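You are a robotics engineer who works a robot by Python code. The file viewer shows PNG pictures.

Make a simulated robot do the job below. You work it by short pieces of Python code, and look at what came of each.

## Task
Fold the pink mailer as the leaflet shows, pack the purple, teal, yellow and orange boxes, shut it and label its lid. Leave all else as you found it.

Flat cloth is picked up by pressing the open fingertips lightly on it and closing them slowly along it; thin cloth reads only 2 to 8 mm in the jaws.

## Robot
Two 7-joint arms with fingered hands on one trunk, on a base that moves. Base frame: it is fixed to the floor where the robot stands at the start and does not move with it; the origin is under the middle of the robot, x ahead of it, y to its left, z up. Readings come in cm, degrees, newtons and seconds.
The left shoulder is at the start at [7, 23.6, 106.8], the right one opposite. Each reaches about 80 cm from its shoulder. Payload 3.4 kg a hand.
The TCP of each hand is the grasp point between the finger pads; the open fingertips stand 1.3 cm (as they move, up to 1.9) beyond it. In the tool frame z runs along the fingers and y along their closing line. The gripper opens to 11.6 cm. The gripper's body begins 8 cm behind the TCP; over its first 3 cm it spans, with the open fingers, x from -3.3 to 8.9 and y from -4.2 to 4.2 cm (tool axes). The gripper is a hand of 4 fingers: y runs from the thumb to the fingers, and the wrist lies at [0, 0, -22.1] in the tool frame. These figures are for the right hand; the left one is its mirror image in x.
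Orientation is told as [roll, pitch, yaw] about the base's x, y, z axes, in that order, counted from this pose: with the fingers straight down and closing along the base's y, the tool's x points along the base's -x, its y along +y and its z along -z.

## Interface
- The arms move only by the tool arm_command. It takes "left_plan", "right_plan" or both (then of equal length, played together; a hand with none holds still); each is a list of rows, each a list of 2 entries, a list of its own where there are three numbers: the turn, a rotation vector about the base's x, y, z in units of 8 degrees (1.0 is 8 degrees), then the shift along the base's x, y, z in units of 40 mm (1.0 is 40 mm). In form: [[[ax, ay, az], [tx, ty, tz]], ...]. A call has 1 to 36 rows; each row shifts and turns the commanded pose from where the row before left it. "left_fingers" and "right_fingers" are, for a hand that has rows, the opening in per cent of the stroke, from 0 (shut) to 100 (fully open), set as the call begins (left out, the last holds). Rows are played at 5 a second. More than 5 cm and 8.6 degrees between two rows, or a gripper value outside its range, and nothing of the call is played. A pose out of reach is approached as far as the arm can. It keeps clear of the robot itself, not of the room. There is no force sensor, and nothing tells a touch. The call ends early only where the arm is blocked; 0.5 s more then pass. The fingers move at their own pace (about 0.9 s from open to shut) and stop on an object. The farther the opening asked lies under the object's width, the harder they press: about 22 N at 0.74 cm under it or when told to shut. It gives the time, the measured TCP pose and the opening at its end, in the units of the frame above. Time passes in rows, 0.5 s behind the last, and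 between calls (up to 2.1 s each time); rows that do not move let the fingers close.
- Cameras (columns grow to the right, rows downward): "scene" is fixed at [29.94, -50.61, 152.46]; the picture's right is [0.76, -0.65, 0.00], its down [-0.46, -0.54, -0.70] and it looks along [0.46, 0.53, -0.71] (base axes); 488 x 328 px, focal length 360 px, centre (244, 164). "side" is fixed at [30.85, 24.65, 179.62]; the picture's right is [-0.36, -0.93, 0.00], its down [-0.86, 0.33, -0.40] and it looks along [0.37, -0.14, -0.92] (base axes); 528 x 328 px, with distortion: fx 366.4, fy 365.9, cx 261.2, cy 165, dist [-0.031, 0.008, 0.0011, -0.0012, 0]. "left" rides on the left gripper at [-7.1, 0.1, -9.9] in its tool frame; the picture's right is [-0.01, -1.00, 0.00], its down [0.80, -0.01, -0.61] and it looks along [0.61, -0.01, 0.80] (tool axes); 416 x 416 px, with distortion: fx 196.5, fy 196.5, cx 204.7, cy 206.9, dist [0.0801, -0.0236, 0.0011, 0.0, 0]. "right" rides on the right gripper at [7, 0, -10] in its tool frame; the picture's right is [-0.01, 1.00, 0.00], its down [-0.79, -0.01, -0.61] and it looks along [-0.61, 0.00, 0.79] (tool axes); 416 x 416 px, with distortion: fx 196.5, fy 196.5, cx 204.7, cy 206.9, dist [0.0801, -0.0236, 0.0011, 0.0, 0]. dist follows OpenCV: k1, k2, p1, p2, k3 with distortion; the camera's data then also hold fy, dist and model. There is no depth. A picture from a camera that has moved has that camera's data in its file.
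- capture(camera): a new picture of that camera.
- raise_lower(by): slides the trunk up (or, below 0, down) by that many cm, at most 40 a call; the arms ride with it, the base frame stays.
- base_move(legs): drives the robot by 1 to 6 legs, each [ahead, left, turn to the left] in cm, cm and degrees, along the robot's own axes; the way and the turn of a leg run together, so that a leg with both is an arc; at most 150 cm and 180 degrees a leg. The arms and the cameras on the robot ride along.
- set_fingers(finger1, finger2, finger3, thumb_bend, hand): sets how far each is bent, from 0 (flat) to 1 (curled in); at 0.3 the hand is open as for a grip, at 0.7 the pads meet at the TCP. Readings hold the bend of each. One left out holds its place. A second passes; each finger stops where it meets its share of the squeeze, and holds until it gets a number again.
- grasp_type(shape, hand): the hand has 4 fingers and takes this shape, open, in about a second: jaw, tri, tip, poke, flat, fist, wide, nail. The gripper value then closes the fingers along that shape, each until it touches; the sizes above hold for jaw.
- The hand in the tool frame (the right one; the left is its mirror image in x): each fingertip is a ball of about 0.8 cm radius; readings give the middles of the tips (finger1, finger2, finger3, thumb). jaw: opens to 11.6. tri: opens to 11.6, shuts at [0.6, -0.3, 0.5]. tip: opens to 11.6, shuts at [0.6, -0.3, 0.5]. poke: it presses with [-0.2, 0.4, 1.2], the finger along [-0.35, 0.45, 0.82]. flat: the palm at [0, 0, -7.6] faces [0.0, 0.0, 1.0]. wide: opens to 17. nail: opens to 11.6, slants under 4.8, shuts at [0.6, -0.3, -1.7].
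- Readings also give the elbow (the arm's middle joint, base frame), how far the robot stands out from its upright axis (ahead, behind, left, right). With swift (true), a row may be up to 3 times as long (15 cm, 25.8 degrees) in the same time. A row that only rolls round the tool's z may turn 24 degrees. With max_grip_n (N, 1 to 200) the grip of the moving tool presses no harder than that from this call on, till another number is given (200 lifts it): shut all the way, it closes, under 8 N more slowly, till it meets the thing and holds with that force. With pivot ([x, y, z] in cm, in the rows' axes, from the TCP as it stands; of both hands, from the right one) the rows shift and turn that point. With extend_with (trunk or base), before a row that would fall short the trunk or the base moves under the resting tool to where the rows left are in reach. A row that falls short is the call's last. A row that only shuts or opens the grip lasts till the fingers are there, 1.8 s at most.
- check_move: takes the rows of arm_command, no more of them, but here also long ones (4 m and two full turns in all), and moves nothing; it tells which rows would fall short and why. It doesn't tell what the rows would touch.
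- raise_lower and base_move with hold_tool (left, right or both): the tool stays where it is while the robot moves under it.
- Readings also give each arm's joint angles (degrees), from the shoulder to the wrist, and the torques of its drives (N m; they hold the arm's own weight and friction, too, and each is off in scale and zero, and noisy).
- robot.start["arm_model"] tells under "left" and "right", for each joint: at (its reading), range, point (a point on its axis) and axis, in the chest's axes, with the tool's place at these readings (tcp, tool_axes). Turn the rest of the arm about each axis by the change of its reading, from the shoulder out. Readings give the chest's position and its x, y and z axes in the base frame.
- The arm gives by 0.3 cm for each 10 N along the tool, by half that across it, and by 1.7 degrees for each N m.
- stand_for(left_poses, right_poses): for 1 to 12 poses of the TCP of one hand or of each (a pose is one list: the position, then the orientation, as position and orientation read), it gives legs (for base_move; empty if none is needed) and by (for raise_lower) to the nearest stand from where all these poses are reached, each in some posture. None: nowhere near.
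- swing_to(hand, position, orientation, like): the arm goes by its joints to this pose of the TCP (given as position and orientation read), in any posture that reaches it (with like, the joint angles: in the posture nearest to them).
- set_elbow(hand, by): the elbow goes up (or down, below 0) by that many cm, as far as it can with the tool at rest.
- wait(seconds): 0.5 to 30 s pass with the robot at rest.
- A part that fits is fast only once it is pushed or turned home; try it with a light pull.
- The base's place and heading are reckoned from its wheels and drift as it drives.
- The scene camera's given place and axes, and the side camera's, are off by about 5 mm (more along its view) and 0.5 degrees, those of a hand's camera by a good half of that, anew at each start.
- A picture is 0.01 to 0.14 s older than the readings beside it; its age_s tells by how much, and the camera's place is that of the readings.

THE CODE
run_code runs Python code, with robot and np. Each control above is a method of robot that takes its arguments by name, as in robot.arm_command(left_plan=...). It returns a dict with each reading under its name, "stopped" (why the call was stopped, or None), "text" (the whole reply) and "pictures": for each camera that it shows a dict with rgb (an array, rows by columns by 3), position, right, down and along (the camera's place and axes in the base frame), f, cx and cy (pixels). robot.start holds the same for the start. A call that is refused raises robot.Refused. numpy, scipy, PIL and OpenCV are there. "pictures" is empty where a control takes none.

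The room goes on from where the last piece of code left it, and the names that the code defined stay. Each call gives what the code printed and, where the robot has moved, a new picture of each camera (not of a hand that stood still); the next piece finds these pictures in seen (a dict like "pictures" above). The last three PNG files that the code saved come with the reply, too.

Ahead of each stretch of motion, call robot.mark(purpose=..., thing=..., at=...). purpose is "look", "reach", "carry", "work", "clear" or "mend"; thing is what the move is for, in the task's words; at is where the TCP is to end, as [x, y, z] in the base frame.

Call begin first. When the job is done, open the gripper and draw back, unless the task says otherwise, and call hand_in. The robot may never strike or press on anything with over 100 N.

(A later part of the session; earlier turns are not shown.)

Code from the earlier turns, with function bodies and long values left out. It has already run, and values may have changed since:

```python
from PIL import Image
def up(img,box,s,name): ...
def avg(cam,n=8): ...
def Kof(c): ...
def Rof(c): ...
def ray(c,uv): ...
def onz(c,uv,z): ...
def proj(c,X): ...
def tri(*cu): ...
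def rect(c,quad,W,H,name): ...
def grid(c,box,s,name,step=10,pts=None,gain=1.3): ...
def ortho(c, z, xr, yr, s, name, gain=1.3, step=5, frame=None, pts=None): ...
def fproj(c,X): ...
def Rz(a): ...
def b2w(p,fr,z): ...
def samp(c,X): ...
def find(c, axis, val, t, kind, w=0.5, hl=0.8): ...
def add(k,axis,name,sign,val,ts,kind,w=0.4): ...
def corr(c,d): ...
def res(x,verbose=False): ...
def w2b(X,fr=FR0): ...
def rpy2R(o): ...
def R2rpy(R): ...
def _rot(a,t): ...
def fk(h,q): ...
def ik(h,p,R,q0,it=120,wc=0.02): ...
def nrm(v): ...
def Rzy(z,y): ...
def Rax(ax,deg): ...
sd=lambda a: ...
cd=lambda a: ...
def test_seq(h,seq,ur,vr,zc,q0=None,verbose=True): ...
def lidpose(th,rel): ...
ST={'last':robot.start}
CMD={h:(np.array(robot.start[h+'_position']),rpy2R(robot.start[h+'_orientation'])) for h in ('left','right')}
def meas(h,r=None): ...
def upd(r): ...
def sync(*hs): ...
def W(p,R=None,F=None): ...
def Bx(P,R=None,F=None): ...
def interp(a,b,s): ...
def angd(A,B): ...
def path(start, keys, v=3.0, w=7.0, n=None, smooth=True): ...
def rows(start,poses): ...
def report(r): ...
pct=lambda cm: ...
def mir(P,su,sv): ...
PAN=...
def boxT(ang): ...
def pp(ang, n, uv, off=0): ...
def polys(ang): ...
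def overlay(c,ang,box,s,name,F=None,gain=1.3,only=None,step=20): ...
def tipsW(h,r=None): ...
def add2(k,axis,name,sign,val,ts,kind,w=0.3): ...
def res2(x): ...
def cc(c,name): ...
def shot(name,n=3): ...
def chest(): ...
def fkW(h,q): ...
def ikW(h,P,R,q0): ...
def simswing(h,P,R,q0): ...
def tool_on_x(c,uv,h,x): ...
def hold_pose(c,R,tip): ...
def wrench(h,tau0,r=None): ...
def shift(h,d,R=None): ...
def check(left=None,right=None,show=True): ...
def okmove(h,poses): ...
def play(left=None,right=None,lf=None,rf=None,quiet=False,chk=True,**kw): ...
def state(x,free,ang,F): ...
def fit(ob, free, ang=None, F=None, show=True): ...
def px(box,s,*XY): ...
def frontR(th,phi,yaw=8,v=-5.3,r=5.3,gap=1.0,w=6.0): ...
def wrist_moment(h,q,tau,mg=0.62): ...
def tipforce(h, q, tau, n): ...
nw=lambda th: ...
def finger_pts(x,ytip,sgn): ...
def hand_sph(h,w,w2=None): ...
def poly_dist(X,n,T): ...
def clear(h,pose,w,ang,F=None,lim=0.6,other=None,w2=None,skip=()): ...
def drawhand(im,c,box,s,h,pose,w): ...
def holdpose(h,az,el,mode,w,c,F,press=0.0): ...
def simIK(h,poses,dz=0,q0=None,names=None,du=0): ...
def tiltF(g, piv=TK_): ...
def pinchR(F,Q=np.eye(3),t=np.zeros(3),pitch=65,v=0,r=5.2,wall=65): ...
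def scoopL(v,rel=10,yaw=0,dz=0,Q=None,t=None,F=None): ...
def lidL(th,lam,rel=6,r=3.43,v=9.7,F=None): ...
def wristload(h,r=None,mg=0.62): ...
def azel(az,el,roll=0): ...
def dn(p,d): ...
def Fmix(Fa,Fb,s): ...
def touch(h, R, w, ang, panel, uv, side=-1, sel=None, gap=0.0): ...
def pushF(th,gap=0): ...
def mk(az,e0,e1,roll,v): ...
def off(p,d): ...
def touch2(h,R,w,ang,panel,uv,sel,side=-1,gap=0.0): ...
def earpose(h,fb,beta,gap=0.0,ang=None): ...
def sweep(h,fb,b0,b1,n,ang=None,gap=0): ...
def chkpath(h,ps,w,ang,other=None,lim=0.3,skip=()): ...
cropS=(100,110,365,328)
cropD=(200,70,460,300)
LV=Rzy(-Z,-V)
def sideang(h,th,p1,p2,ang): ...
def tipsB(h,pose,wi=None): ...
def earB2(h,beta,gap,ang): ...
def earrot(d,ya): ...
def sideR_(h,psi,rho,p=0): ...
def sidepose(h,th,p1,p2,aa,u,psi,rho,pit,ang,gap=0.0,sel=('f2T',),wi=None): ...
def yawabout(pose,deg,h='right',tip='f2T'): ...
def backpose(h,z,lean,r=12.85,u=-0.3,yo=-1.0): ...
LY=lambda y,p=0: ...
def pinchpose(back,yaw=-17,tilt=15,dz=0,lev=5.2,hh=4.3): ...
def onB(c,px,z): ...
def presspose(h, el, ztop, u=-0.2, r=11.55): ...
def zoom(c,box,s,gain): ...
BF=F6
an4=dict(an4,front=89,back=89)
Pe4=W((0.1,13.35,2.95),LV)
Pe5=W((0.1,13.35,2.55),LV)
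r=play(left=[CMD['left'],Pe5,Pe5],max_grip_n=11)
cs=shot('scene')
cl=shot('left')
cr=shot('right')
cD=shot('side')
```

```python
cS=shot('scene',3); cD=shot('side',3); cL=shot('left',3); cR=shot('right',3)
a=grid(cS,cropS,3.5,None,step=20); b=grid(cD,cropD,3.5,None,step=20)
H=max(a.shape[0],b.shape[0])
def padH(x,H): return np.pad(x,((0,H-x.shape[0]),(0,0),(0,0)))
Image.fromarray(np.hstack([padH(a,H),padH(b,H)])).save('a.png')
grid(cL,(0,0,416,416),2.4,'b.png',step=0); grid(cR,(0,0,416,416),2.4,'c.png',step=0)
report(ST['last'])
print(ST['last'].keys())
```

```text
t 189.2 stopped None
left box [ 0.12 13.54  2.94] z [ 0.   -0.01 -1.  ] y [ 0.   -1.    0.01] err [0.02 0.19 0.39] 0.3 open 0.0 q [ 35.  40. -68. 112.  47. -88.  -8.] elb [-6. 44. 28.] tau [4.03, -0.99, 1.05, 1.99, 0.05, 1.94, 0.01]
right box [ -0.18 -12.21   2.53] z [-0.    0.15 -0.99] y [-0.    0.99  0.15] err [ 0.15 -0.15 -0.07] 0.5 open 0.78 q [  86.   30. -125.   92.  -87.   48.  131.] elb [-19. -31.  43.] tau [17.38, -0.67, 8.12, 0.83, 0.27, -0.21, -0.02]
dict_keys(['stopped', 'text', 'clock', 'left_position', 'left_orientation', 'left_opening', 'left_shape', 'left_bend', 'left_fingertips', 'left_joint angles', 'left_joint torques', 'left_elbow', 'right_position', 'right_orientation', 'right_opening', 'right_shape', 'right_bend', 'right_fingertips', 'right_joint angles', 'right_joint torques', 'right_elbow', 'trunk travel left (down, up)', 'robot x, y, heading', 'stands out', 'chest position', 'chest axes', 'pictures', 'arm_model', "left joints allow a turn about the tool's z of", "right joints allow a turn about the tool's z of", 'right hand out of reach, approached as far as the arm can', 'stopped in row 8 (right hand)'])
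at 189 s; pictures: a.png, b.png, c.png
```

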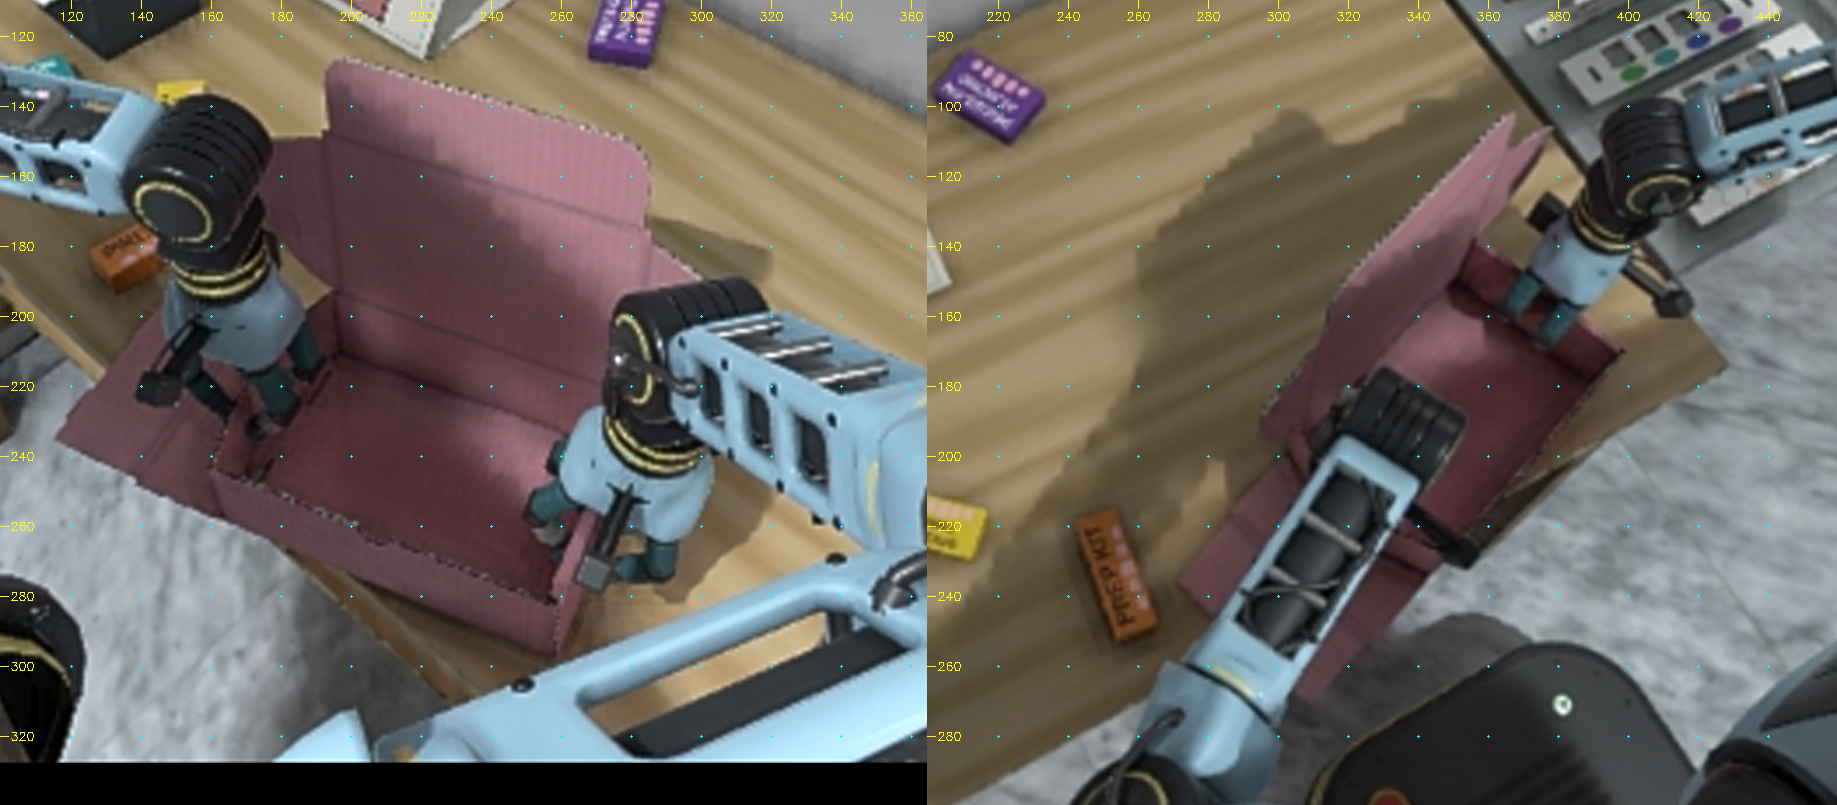

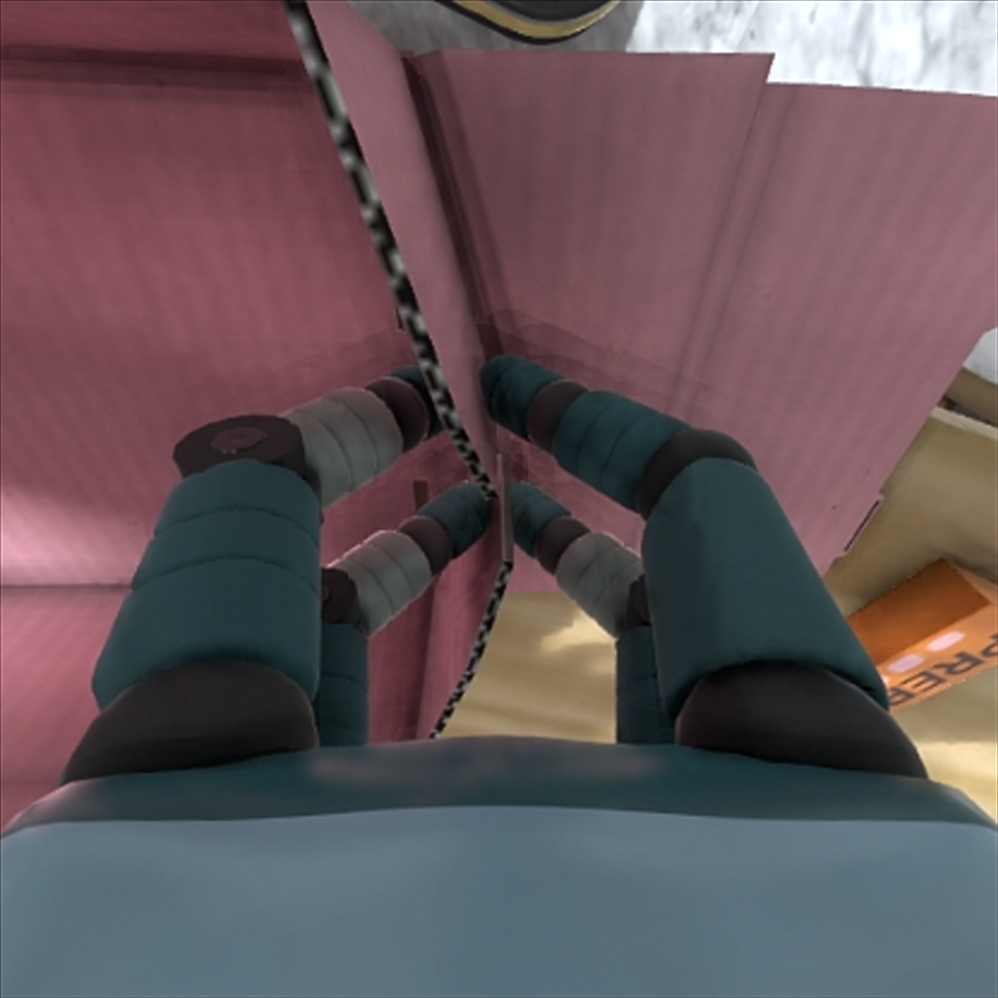

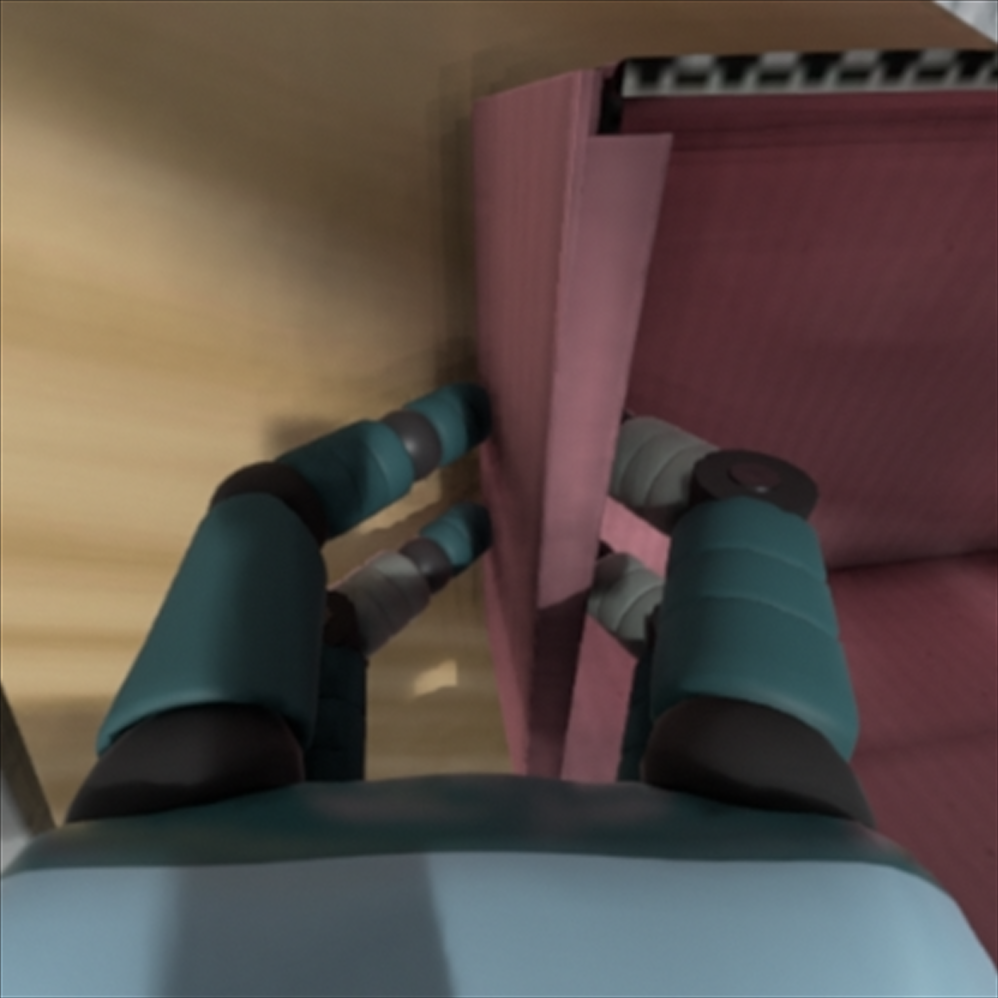

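```python
def pinchR(h,lean,r,z,u=-0.3):
    s=1 if h=='left' else -1; R=sideR_(h,90,90-lean,0); return W(np.array([u,s*r,z])-R@np.array([0,0,0.5]),R)
p0,R0=Bx(*CMD['right']); tip0=p0+R0@np.array([0,0,0.5]); print('tip mid',tip0.round(2))
k1=pinchR('right',-7,12.03,tip0[2]-0.6,u=tip0[0])
ps=[CMD['right']]+path(CMD['right'],[k1],n=4)
print(clear('right',k1,0.8,an4,lim=0.5,other=(CMD['left'],0)))
print(okmove('right',ps))
print(ST['last']['text'][:3000])
```

```text
tip mid [ -0.33 -11.99   2.11]
{'base': ('f1n', 0.1), 'earFR': ('f1T', -0.2), 'earBR': ('f2T', -0.2), 'sideR': ('f1T', 0.3), 'innerR': ('f1T', -0.2), 'table': ('f1n', 0.3)}
ok
clock: 189.2
left_position: [50.9, -1.18, 79.01]
left_orientation: [0.3, 0.0, -153.8]
left_opening: 0.0
left_shape: jaw
left_bend: [0.69, 0.71, 0.7, 0.7]
left_fingertips: [[-1.91, 1.08, 0.32], [1.91, 0.62, 0.26], [1.86, -0.87, 0.43], [-1.88, -0.3, 0.33]]
left_joint angles: [35.2, 40.4, -68.4, 111.7, 47.0, -87.9, -8.0]
left_joint torques: [4.03, -0.99, 1.05, 1.99, 0.05, 1.94, 0.01]
left_elbow: [31.91, 22.92, 104.17]
right_position: [61.95, -24.44, 78.6]
right_orientation: [8.8, 0.1, 26.1]
right_opening: 0.78
right_shape: jaw
right_bend: [0.64, 0.64, 0.72, 0.73]
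right_fingertips: [[1.87, 1.67, 0.37], [-1.9, 1.68, 0.4], [-1.88, -0.48, 0.29], [1.74, -0.38, 0.3]]
right_joint angles: [86.1, 30.3, -124.6, 91.6, -87.0, 47.7, 130.9]
right_joint torques: [17.38, -0.67, 8.12, 0.83, 0.27, -0.21, -0.02]
right_elbow: [53.19, -49.7, 119.04]
left joints allow a turn about the tool's z of: [180.0, -230.0]
trunk travel left (down, up): [-72.7, 21.3]
robot x, y, heading: [16.78, -19.0, 8.2]
stands out: [50.0, 26.3, 46.3, 43.0]
chest position: [17.05, -19.02, 121.92]
chest axes: [[0.9901, 0.1406, -0.0007], [-0.1406, 0.9901, -0.0003], [0.0006, 0.0004, 1.0]]
at 189 s; pictures: scene, side
```

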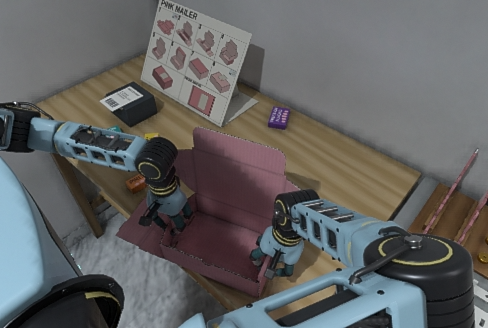

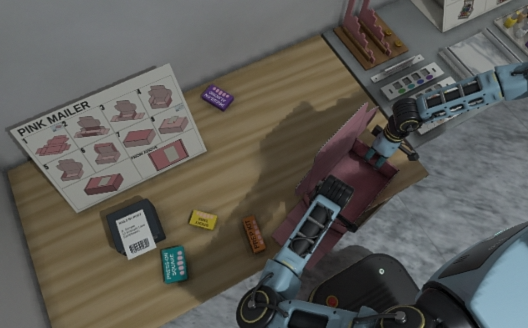

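```python
piv=np.array([0,0.62,0.35])
p0,R0=Bx(*CMD['right']); tip0=p0+R0@piv; print('tip mid',tip0.round(2))
R1=sideR_('right',90,97,0); k1=W(tip0+np.array([0,-0.08,-0.5])-R1@piv,R1)
ps=[CMD['right']]+path(CMD['right'],[k1],n=4)
robot.mark(purpose='work',thing='right inner wall of the pink mailer: seat its tabs',at=[float(x) for x in k1[0]])
r=play(right=ps,rf=0,max_grip_n=200)
print(r['text'])
cR2=shot('right',3); cL2=shot('left',2)
a=grid(cR,(150,0,330,340),3,None,step=20); b=grid(cR2,(150,0,330,340),3,None,step=20)
Image.fromarray(np.hstack([a,b])).save('a.png')
```

```text
tip mid [ -0.33 -11.4    2.35]
t 190.8 stopped None
left box [ 0.14 13.57  2.91] z [ 0.   -0.01 -1.  ] y [ 0.   -1.    0.01] err [0.04 0.22 0.36] 0.3 open 0.0 q [ 35.  40. -68. 112.  47. -88.  -8.] elb [-7. 43. 28.] tau [4.25, -0.61, 0.76, 2.66, 0.31, 1.49, -0.01]
right box [ -0.24 -12.04   2.49] z [ 0.   -0.11 -0.99] y [ 0.01  0.99 -0.11] err [0.1  0.01 0.21] 0.7 open 0.73 q [  88.   21. -126.   92.  -99.   58.  148.] elb [-16. -28.  43.] tau [15.84, 0.57, 4.48, -0.65, -0.33, 0.26, 0.07]
clock: 190.8
left_position: [50.9, -1.14, 78.98]
left_orientation: [0.3, 0.0, -153.8]
left_opening: 0.0
left_shape: jaw
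left_bend: [0.68, 0.71, 0.7, 0.7]
left_fingertips: [[-1.91, 1.08, 0.32], [1.91, 0.62, 0.26], [1.86, -0.87, 0.43], [-1.88, -0.3, 0.33]]
left_joint angles: [35.3, 40.4, -68.3, 111.7, 47.1, -88.1, -8.1]
left_joint torques: [4.25, -0.61, 0.76, 2.66, 0.31, 1.49, -0.01]
left_elbow: [31.81, 22.44, 104.23]
right_position: [61.82, -24.31, 78.56]
right_orientation: [-6.5, -0.2, 25.6]
right_opening: 0.73
right_shape: jaw
right_bend: [0.66, 0.66, 0.72, 0.73]
right_fingertips: [[1.9, 1.47, 0.32], [-1.93, 1.4, 0.28], [-1.88, -0.48, 0.29], [1.95, -0.34, 0.28]]
right_joint angles: [87.5, 21.3, -126.3, 92.3, -99.1, 58.3, 148.3]
right_joint torques: [15.84, 0.57, 4.48, -0.65, -0.33, 0.26, 0.07]
right_elbow: [54.33, -45.71, 119.42]
right joints allow a turn about the tool's z of: [20.0, -320.0]
trunk travel left (down, up): [-72.7, 21.3]
robot x, y, heading: [16.78, -19.0, 8.2]
stands out: [47.7, 26.3, 46.4, 38.7]
chest position: [16.94, -18.99, 121.81]
chest axes: [[0.9901, 0.1405, 0.0], [-0.1405, 0.9901, -0.0011], [-0.0002, 0.0011, 1.0]]
at 191 s; pictures: scene, right, side, a.png
```

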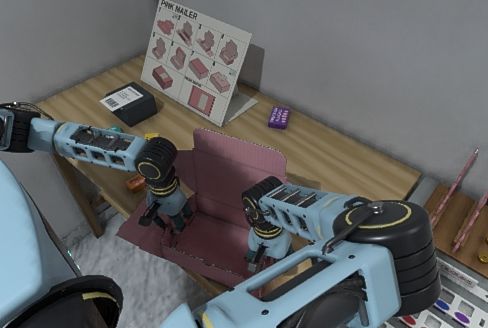

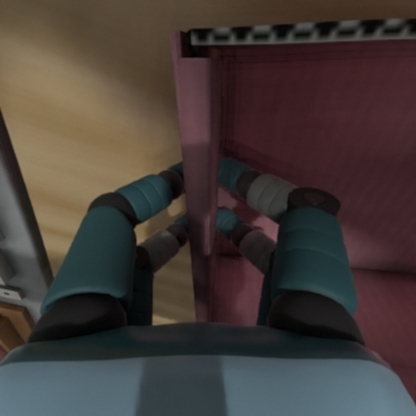

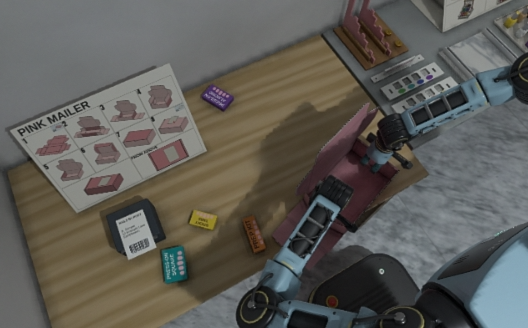

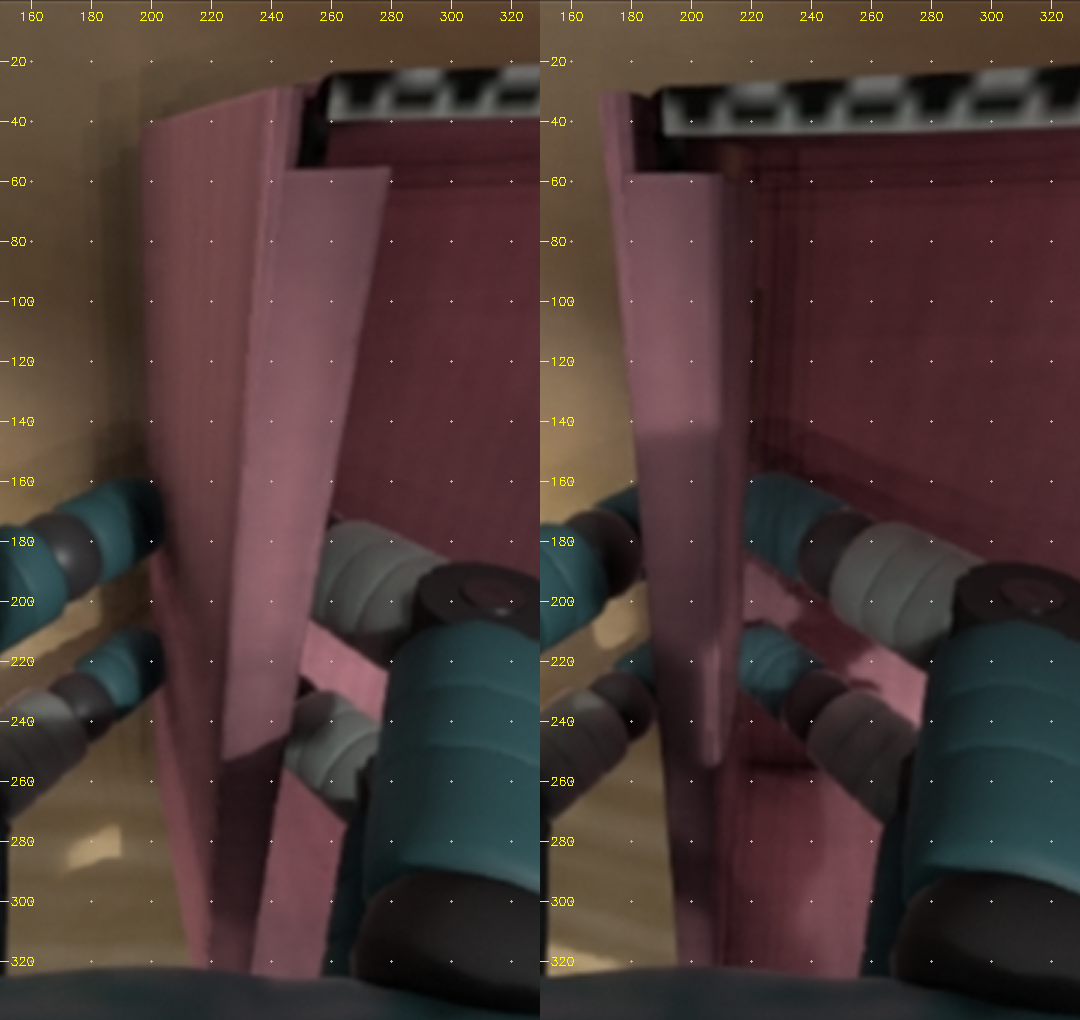

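```python
cR2=shot('right',8)
a=grid(cR2,(165,20,255,170),7,None,step=10,gain=3.0)
b=grid(cR2,(165,150,255,300),7,None,step=10,gain=2.2)
Image.fromarray(np.hstack([a,b])).save('a.png')
print(Bx(cR2['position']).round(2))
for px in [(209.5,57.5),(180.5,57.5),(222,100),(222,140),(213,50)]:
    print(px,[onB(cR2,px,z).round(2) for z in (7.0,0.15)])
```

```text
[ -7.75 -10.64  12.33]
(209.5, 57.5) [array([[ -7.63, -11.11,   7.  ]]), array([[ -7.47, -11.72,   0.15]])]
(180.5, 57.5) [array([[ -7.64, -11.74,   7.  ]]), array([[ -7.49, -13.15,   0.15]])]
(222, 100) [array([[ -6.85, -10.82,   7.  ]]), array([[ -5.68, -11.06,   0.15]])]
(222, 140) [array([[ -5.91, -10.79,   7.  ]]), array([[ -3.55, -10.98,   0.15]])]
(213, 50) [array([[ -7.74, -11.04,   7.  ]]), array([[ -7.73, -11.56,   0.15]])]
at 191 s; pictures: a.png
```

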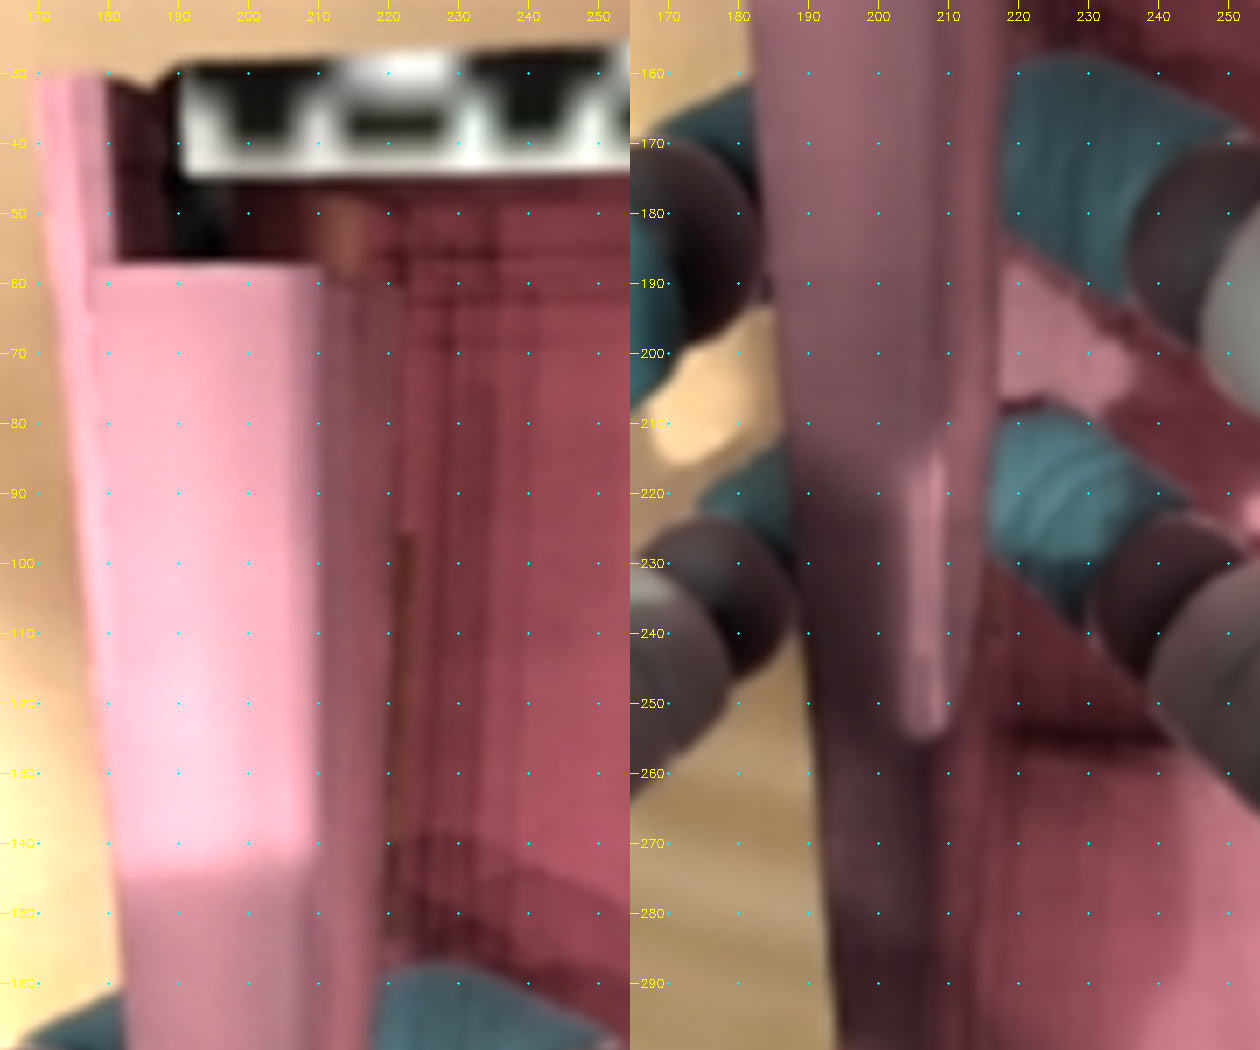

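```python
robot.mark(purpose='work',thing='right inner wall of the pink mailer: check that the tabs hold',at=[float(x) for x in CMD['right'][0]])
r=play(right=[CMD['right']],rf=pct(3.6))
print(r['right_fingertips'])
cR3=shot('right',4)
a=grid(cR2,(150,20,290,300),3.6,None,step=20,gain=2.2); b=grid(cR3,(150,20,290,300),3.6,None,step=20,gain=2.2)
Image.fromarray(np.hstack([a,b])).save('a.png')
```

```text
t 193.2 stopped None
left box [ 0.23 13.62  2.73] z [ 0.   -0.01 -1.  ] y [ 0.   -1.    0.01] err [0.13 0.27 0.18] 0.3 open 0.0 q [ 35.  40. -68. 112.  47. -88.  -8.] elb [-6. 43. 28.] tau [5.15, 0.35, 1.72, 2.58, 0.36, 0.75, 0.13]
right box [ -0.25 -12.2    2.21] z [ 0.   -0.12 -0.99] y [ 0.01  0.99 -0.12] err [ 0.08 -0.15 -0.07] 0.5 open 3.54 q [  87.   21. -126.   92.  -99.   58.  148.] elb [-16. -28.  43.] tau [17.79, 1.24, 6.28, -0.08, -0.18, 0.32, 0.04]
[[1.94, 2.74, 0.42], [-1.93, 2.51, 0.51], [-1.87, -2.57, 0.54], [1.9, -2.63, 0.5]]
at 193 s; pictures: scene, right, side, a.png
```

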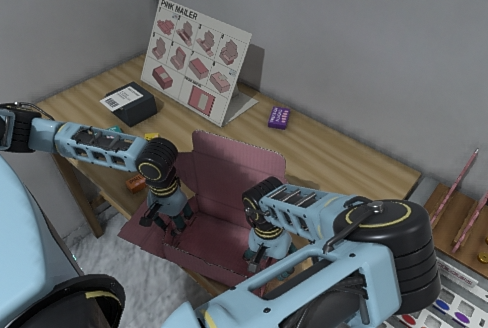

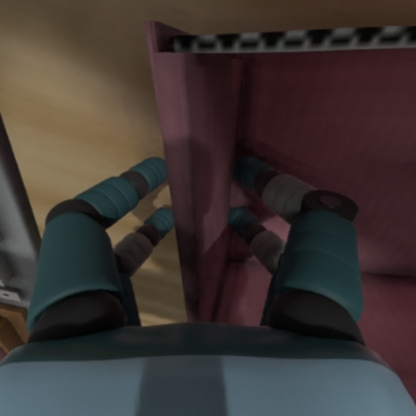

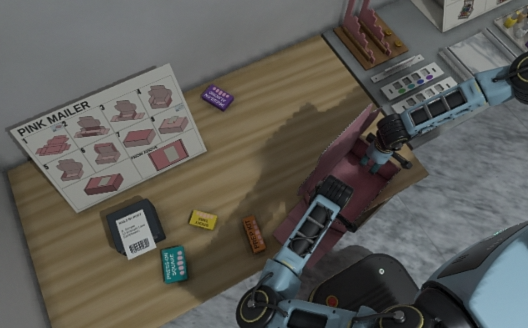

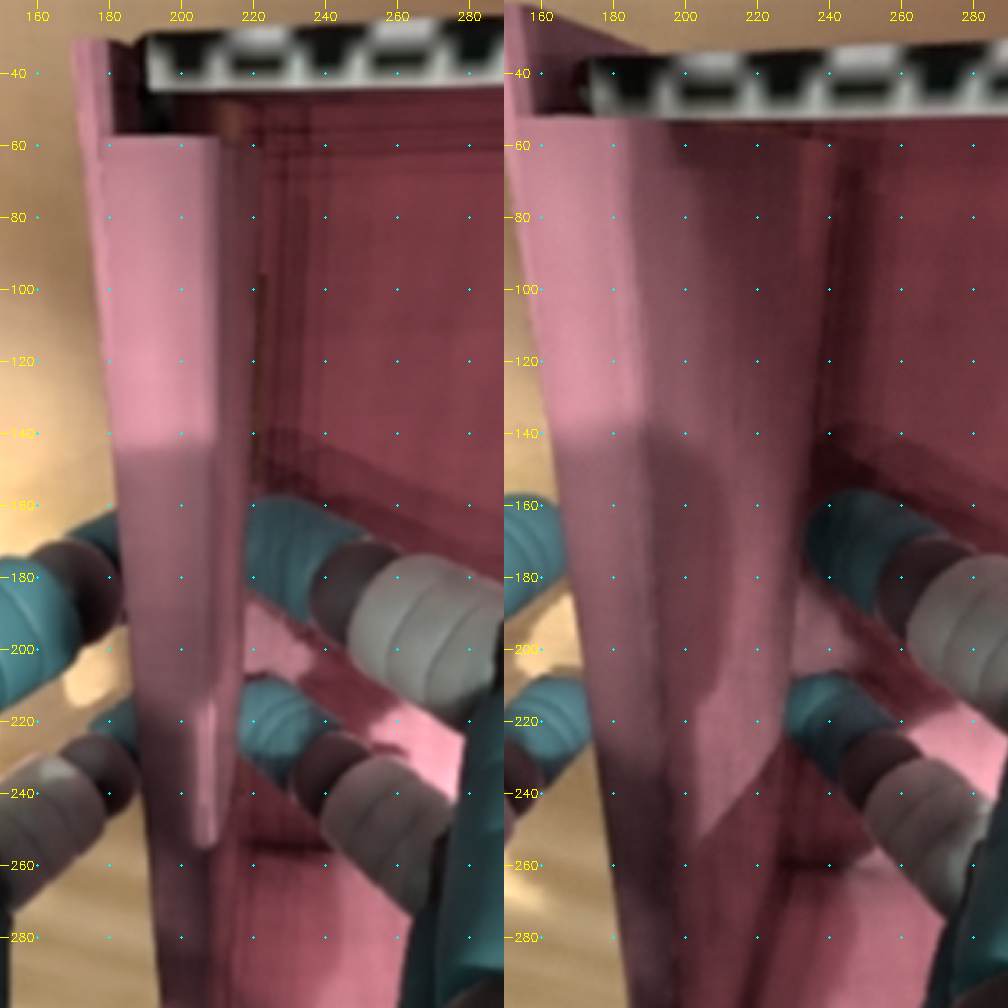

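```python
cS2=shot('scene',4); cD2=shot('side',4); cL3=shot('left',3)
an5=dict(an4); an5.update(front=90,back=90)
a=overlay(cS2,an5,cropS,3.5,None,only=['base','front','back','lid','tuck','sideL','innerL']); b=overlay(cD2,an5,cropD,3.5,None,only=['base','front','back','lid','tuck','sideL','innerL','dustR','dustL'])
H=max(a.shape[0],b.shape[0]); Image.fromarray(np.hstack([padH(a,H),padH(b,H)])).save('a.png')
overlay(cL3,an5,(0,0,416,416),2.4,'b.png',only=['base','front','back','earFL','earBL','sideL'],gain=1.8)
overlay(cR3,an5,(0,0,416,416),2.4,'c.png',only=['base','front','back','earFR','earBR'],gain=1.8)
print(PAN)
```

```text
{'base': (None, None, None, [(-7.7, -11.92), (7.7, -11.92), (7.7, 11.92), (-7.7, 11.92)]), 'front': ('base', (-7.7, 0), array([0., 1., 0.]), [(-7.7, -11.54), (-14.62, -11.54), (-14.62, 11.54), (-7.7, 11.54)]), 'back': ('base', (7.7, 0), array([-0., -1., -0.]), [(7.7, -11.54), (14.62, -11.54), (14.62, 11.54), (7.7, 11.54)]), 'lid': ('back', (14.62, 0), array([-0., -1., -0.]), [(14.62, -10.76), (29.71, -10.76), (29.71, 10.76), (14.62, 10.76)]), 'tuck': ('lid', (29.71, 0), array([-0., -1., -0.]), [(29.71, -10.3), (34.6, -10.2), (35.7, -9.6), (36.12, -8.6), (36.12, 8.6), (35.7, 9.6), (34.6, 10.2), (29.71, 10.3)]), 'earFL': ('front', (0, 11.54), array([1., 0., 0.]), [(-8.05, 11.54), (-8.05, 18.86), (-12.8, 18.86), (-14.2, 16.3), (-14.45, 11.54)]), 'earBL': ('back', (0, 11.54), array([1., 0., 0.]), [(8.05, 11.54), (8.05, 18.86), (12.8, 18.86), (14.2, 16.3), (14.45, 11.54)]), 'dustL': ('lid', (0, 10.76), array([1., 0., 0.]), [(14.9, 10.76), (15.2, 12), (17.2, 14.2), (21.3, 16.6), (23, 16.8), (26.9, 16.8), (28.9, 10.76)]), 'sideL': ('base', (0, 11.92), array([1., 0., 0.]), [(-7.8, 11.92), (7.8, 11.92), (7.8, 18.87), (-7.8, 18.87)]), 'spineL': ('sideL', (0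, 18.87), array([1., 0., 0.]), [(-7.45, 18.87), (7.45, 18.87), (7.45, 19.6), (-7.45, 19.6)]), 'innerL': ('spineL', (0, 19.6), array([1., 0., 0.]), [(-7.45, 19.6), (7.45, 19.6), (7.2, 26.3), (-7.2, 26.3)]), 'earFR': ('front', (0, -11.54), array([-1., -0., -0.]), [(-8.05, -11.54), (-8.05, -18.86), (-12.8, -18.86), (-14.2, -16.3), (-14.45, -11.54)]), 'earBR': ('back', (0, -11.54), array([-1., -0., -0.]), [(8.05, -11.54), (8.05, -18.86), (12.8, -18.86), (14.2, -16.3), (14.45, -11.54)]), 'dustR': ('lid', (0, -10.76), array([-1., -0., -0.]), [(14.9, -10.76), (15.2, -12), (17.2, -14.2), (21.3, -16.6), (23, -16.8), (26.9, -16.8), (28.9, -10.76)]), 'sideR': ('base', (0, -11.92), array([-1., -0., -0.]), [(-7.8, -11.92), (7.8, -11.92), (7.8, -18.87), (-7.8, -18.87)]), 'spineR': ('sideR', (0, -18.87), array([-1., -0., -0.]), [(-7.45, -18.87), (7.45, -18.87), (7.45, -19.6), (-7.45, -19.6)]), 'innerR': ('spineR', (0, -19.6), array([-1., -0., -0.]), [(-7.45, -19.6), (7.45, -19.6), (7.2, -26.3), (-7.2, -26.3)])}
at 193 s; pictures: a.png, b.png, c.png
```

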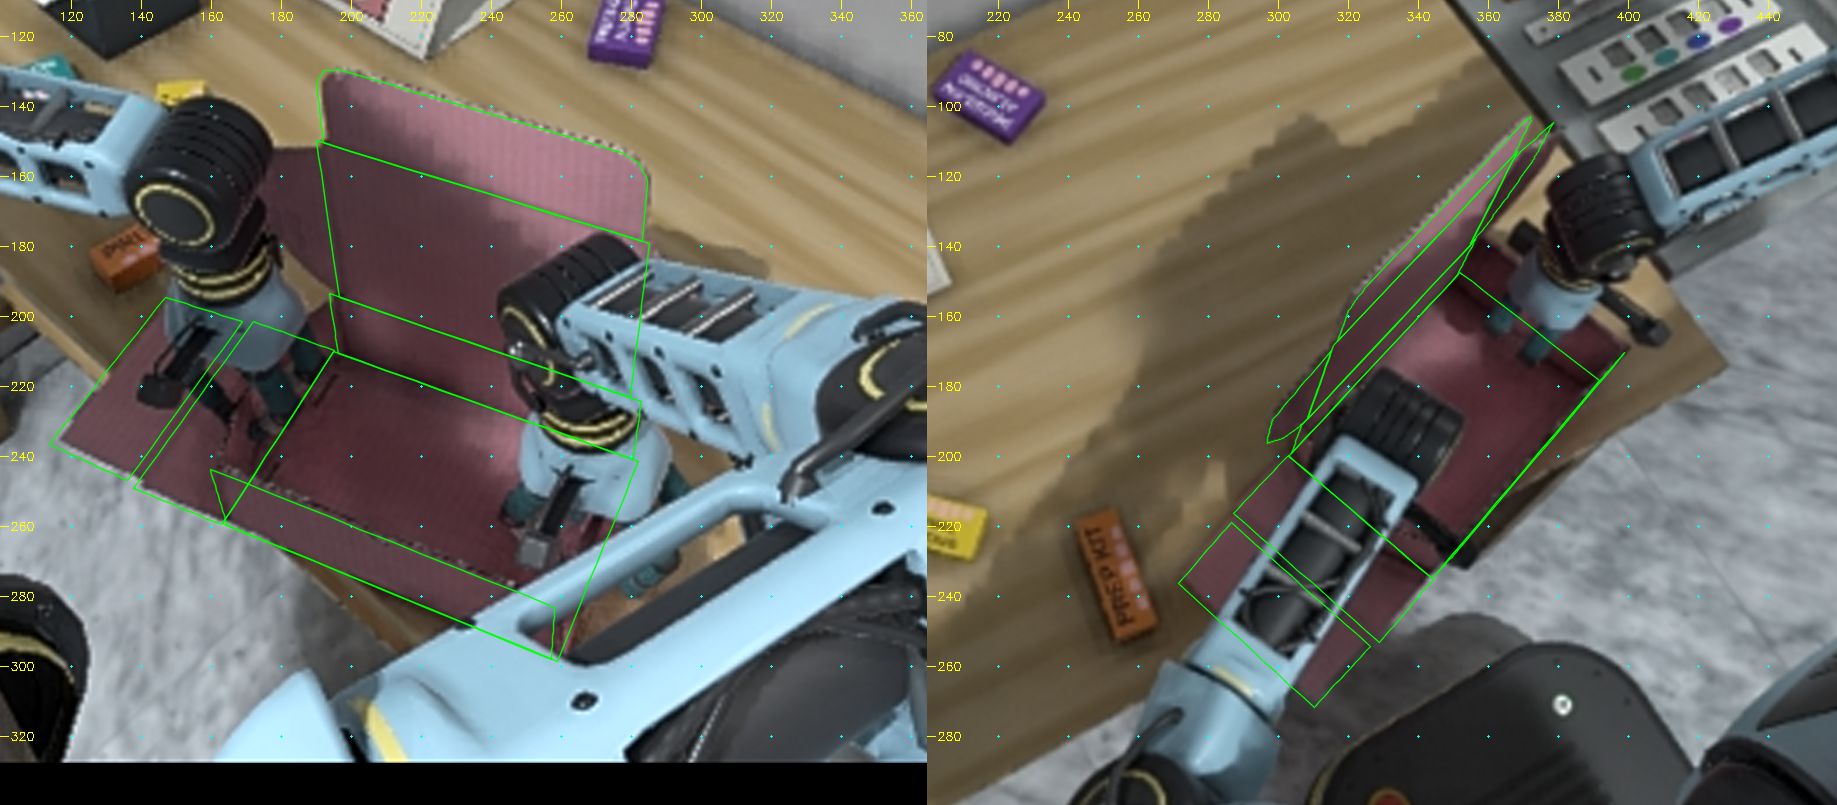

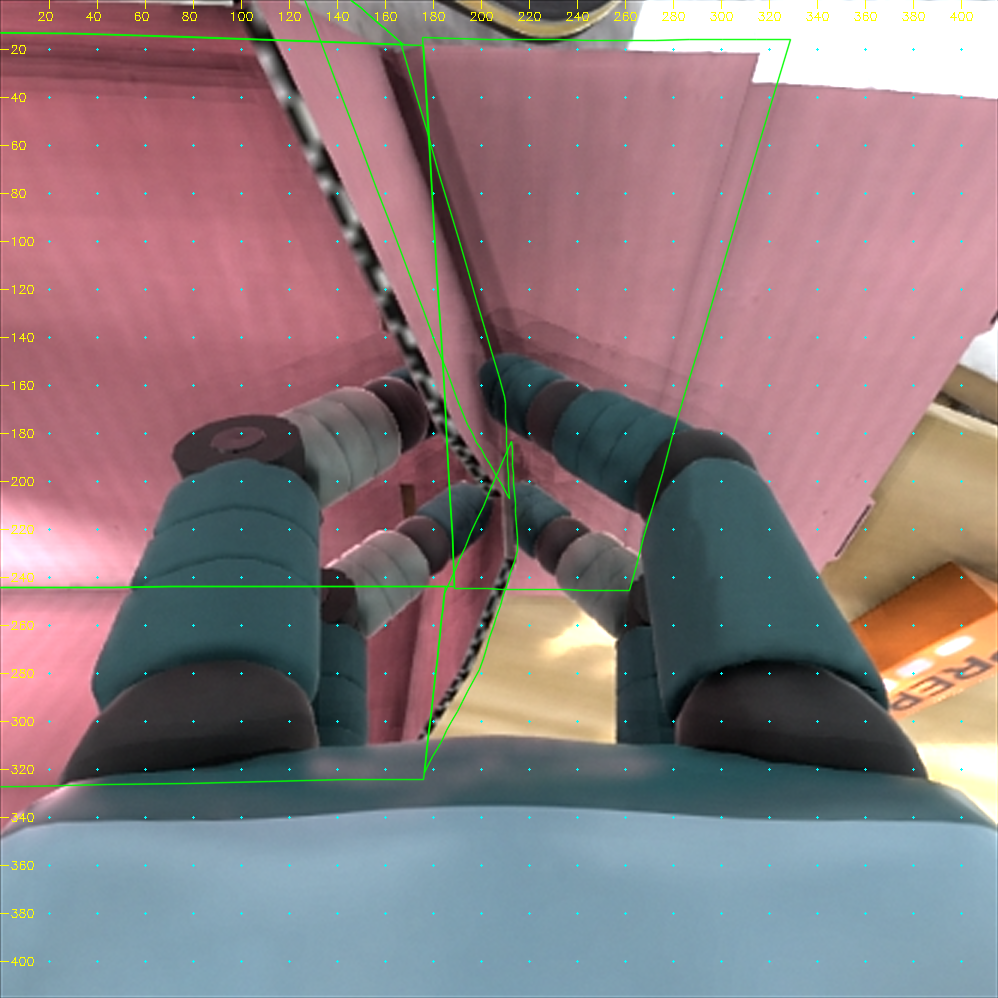

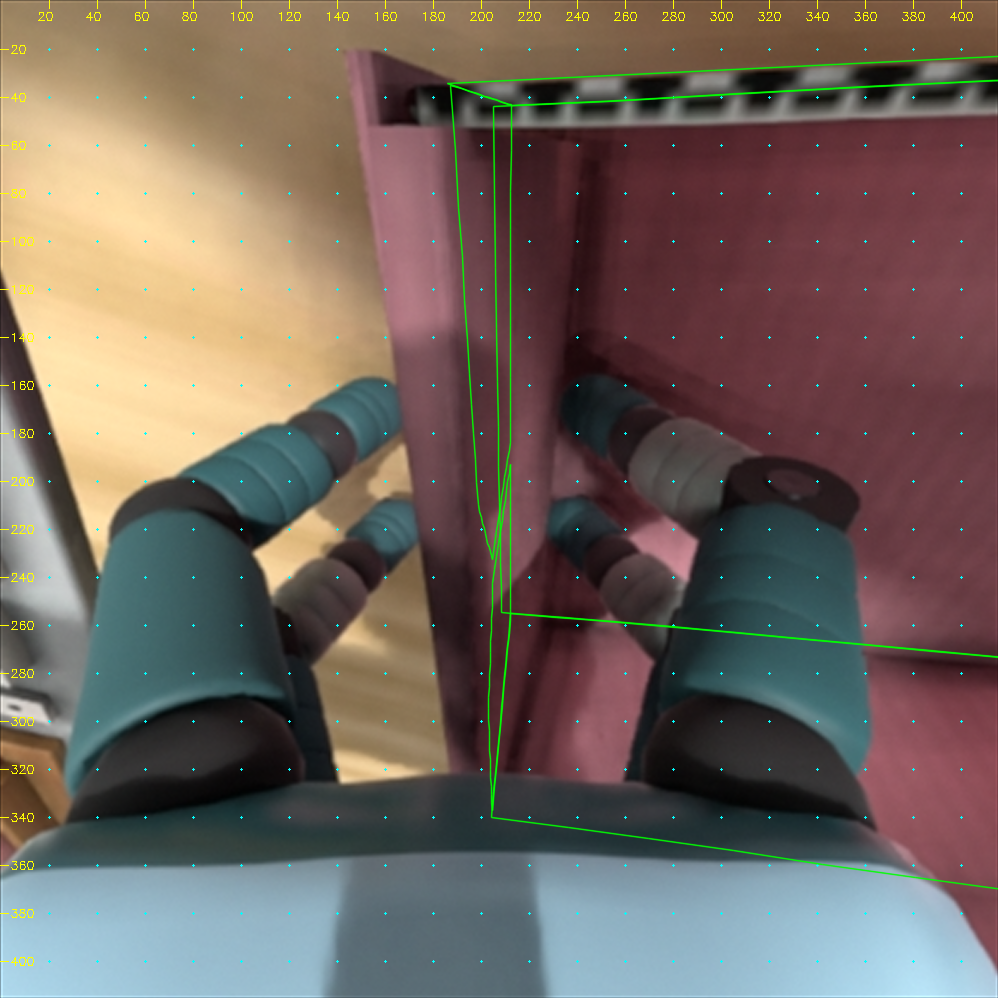

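```python
BF['o']=W(np.array([0.03,-0.32,0.]))
def pinchP(h,lean,r,z,u=-0.3,yo=0.0):
    s=1 if h=='left' else -1; R=sideR_(h,90,90-lean,0); return W(np.array([u,s*r,z])-R@np.array([0,yo,0.35]),R)
k0=pinchP('right',8,11.6,3.2); k1=pinchP('right',-8,11.65,1.65)
p1=path(CMD['right'],[k0],n=2); p2=[k0,k0]+path(k0,[k1],n=5)
print(okmove('right',p1+p2), Bx(k1[0]))
robot.mark(purpose='work',thing='right inner wall of the pink mailer: press it out and down until the tabs drop in',at=[float(x) for x in k1[0]])
r=play(right=p1,quiet=True)
r=play(right=p2,rf=0)
print(r['right_fingertips']); print([k for k in r.keys()])
cR4=shot('right',6)
a=grid(cR2,(150,20,290,300),3.6,None,step=20,gain=2.2); b=grid(cR4,(150,20,290,300),3.6,None,step=20,gain=2.2)
Image.fromarray(np.hstack([a,b])).save('a.png')
```

```text
ok [ -0.3 -11.6   2. ]
t 198.6 stopped None
left box [ 0.19 13.67  2.76] z [-0. -0. -1.] y [-0. -1.  0.] err [ 0.12 -0.    0.21] 0.1 open 0.0 q [ 35.  40. -69. 111.  47. -88.  -8.] elb [-6. 44. 28.] tau [4.97, 0.71, 1.84, 2.43, 0.47, 0.68, 0.01]
right box [ -0.19 -12.18   2.27] z [-0.   -0.13 -0.99] y [ 0.01  0.99 -0.13] err [ 0.11 -0.58  0.27] 0.8 open 1.03 q [  86.   21. -125.   91. -100.   60.  148.] elb [-16. -27.  43.] tau [10.25, -3.73, 7.1, 1.68, 0.49, -0.99, -0.06]
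[[1.9, 1.45, 0.11], [-1.93, 1.46, 0.1], [-1.9, -0.37, 0.34], [1.96, -0.44, 0.19]]
['stopped', 'text', 'clock', 'left_position', 'left_orientation', 'left_opening', 'left_shape', 'left_bend', 'left_fingertips', 'left_joint angles', 'left_joint torques', 'left_elbow', 'right_position', 'right_orientation', 'right_opening', 'right_shape', 'right_bend', 'right_fingertips', 'right_joint angles', 'right_joint torques', 'right_elbow', "right joints allow a turn about the tool's z of", 'trunk travel left (down, up)', 'robot x, y, heading', 'stands out', 'chest position', 'chest axes', 'pictures']
at 199 s; pictures: scene, right, side, a.png
```

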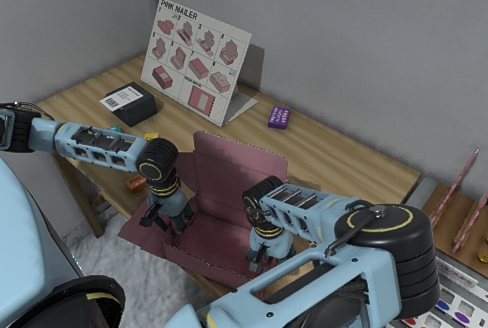

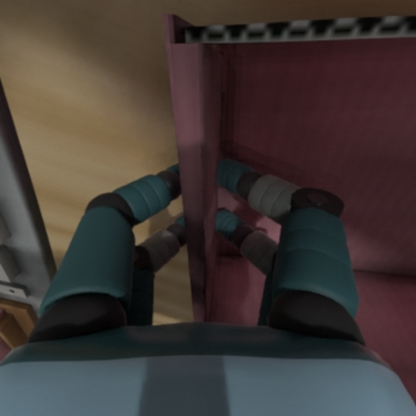

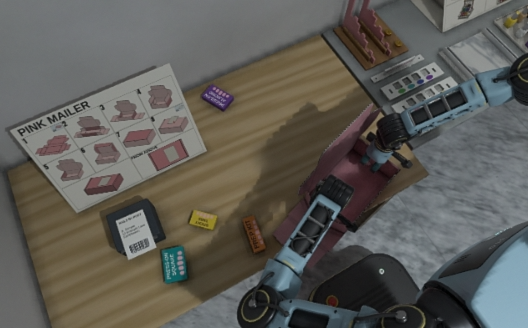

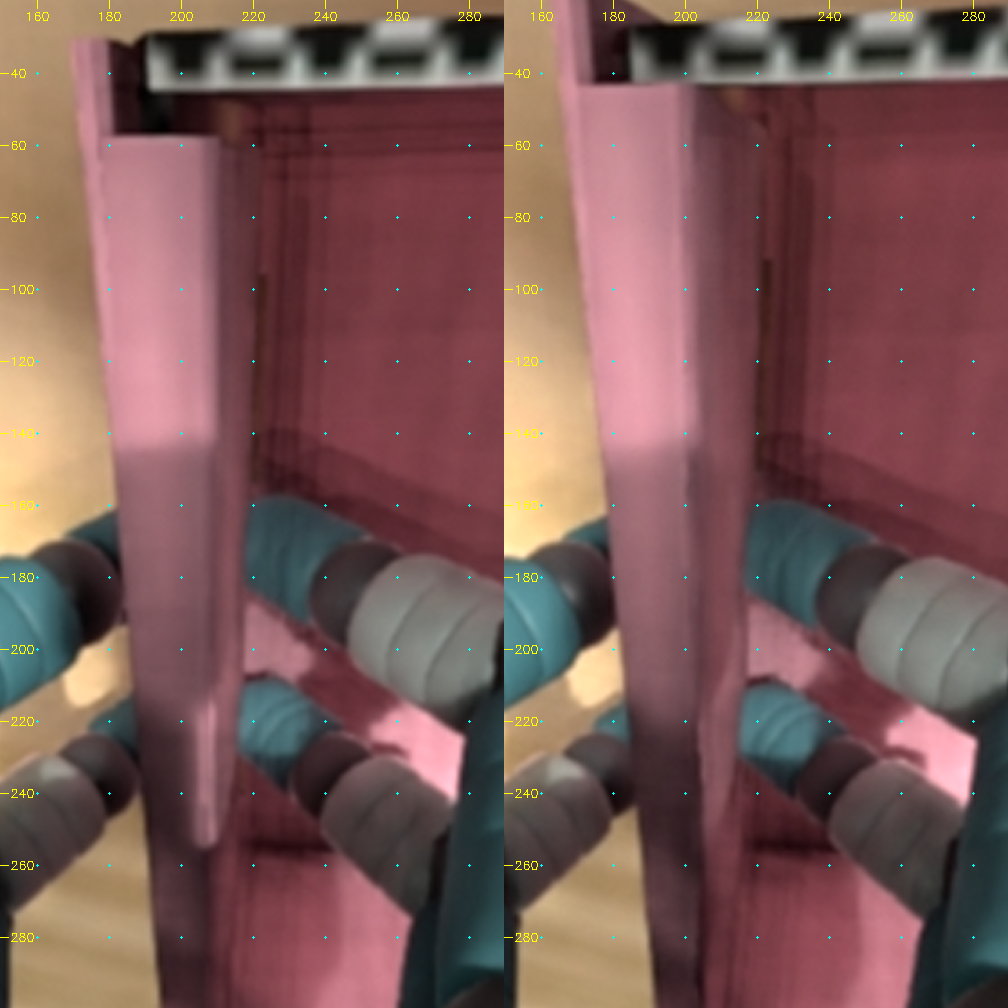

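```python
try: print(wristload('right'))
except Exception as e: print(e)
a=grid(cR4,(160,10,250,160),7,None,step=10,gain=3.0)
b=grid(cR2,(160,10,250,160),7,None,step=10,gain=3.0)
Image.fromarray(np.hstack([a,b])).save('a.png')
print(Bx(cR4['position']).round(2))
for px in [(203,43),(170,43),(222,92),(222,140),(222,56),(185,36)]:
    print(px,[onB(cR4,px,z).round(2) for z in (7.0,0.15)])
```

```text
('lateral force on hand', array([-0.1, -5.4,  0.7]), 'roll moment', array([ 0.  , -0.01, -0.06]))
[ -7.46 -10.53  12.12]
(203, 43) [array([[ -7.59, -11.22,   7.  ]]), array([[ -7.76, -12.13,   0.15]])]
(170, 43) [array([[ -7.61, -11.88,   7.  ]]), array([[ -7.8 , -13.69,   0.15]])]
(222, 92) [array([[ -6.77, -10.81,   7.  ]]), array([[ -5.86, -11.19,   0.15]])]
(222, 140) [array([[ -5.73, -10.78,   7.  ]]), array([[ -3.4 , -11.11,   0.15]])]
(222, 56) [array([[ -7.39, -10.84,   7.  ]]), array([[ -7.29, -11.24,   0.15]])]
(185, 36) [array([[ -7.7 , -11.57,   7.  ]]), array([[ -8.02, -12.96,   0.15]])]
at 199 s; pictures: a.png
```

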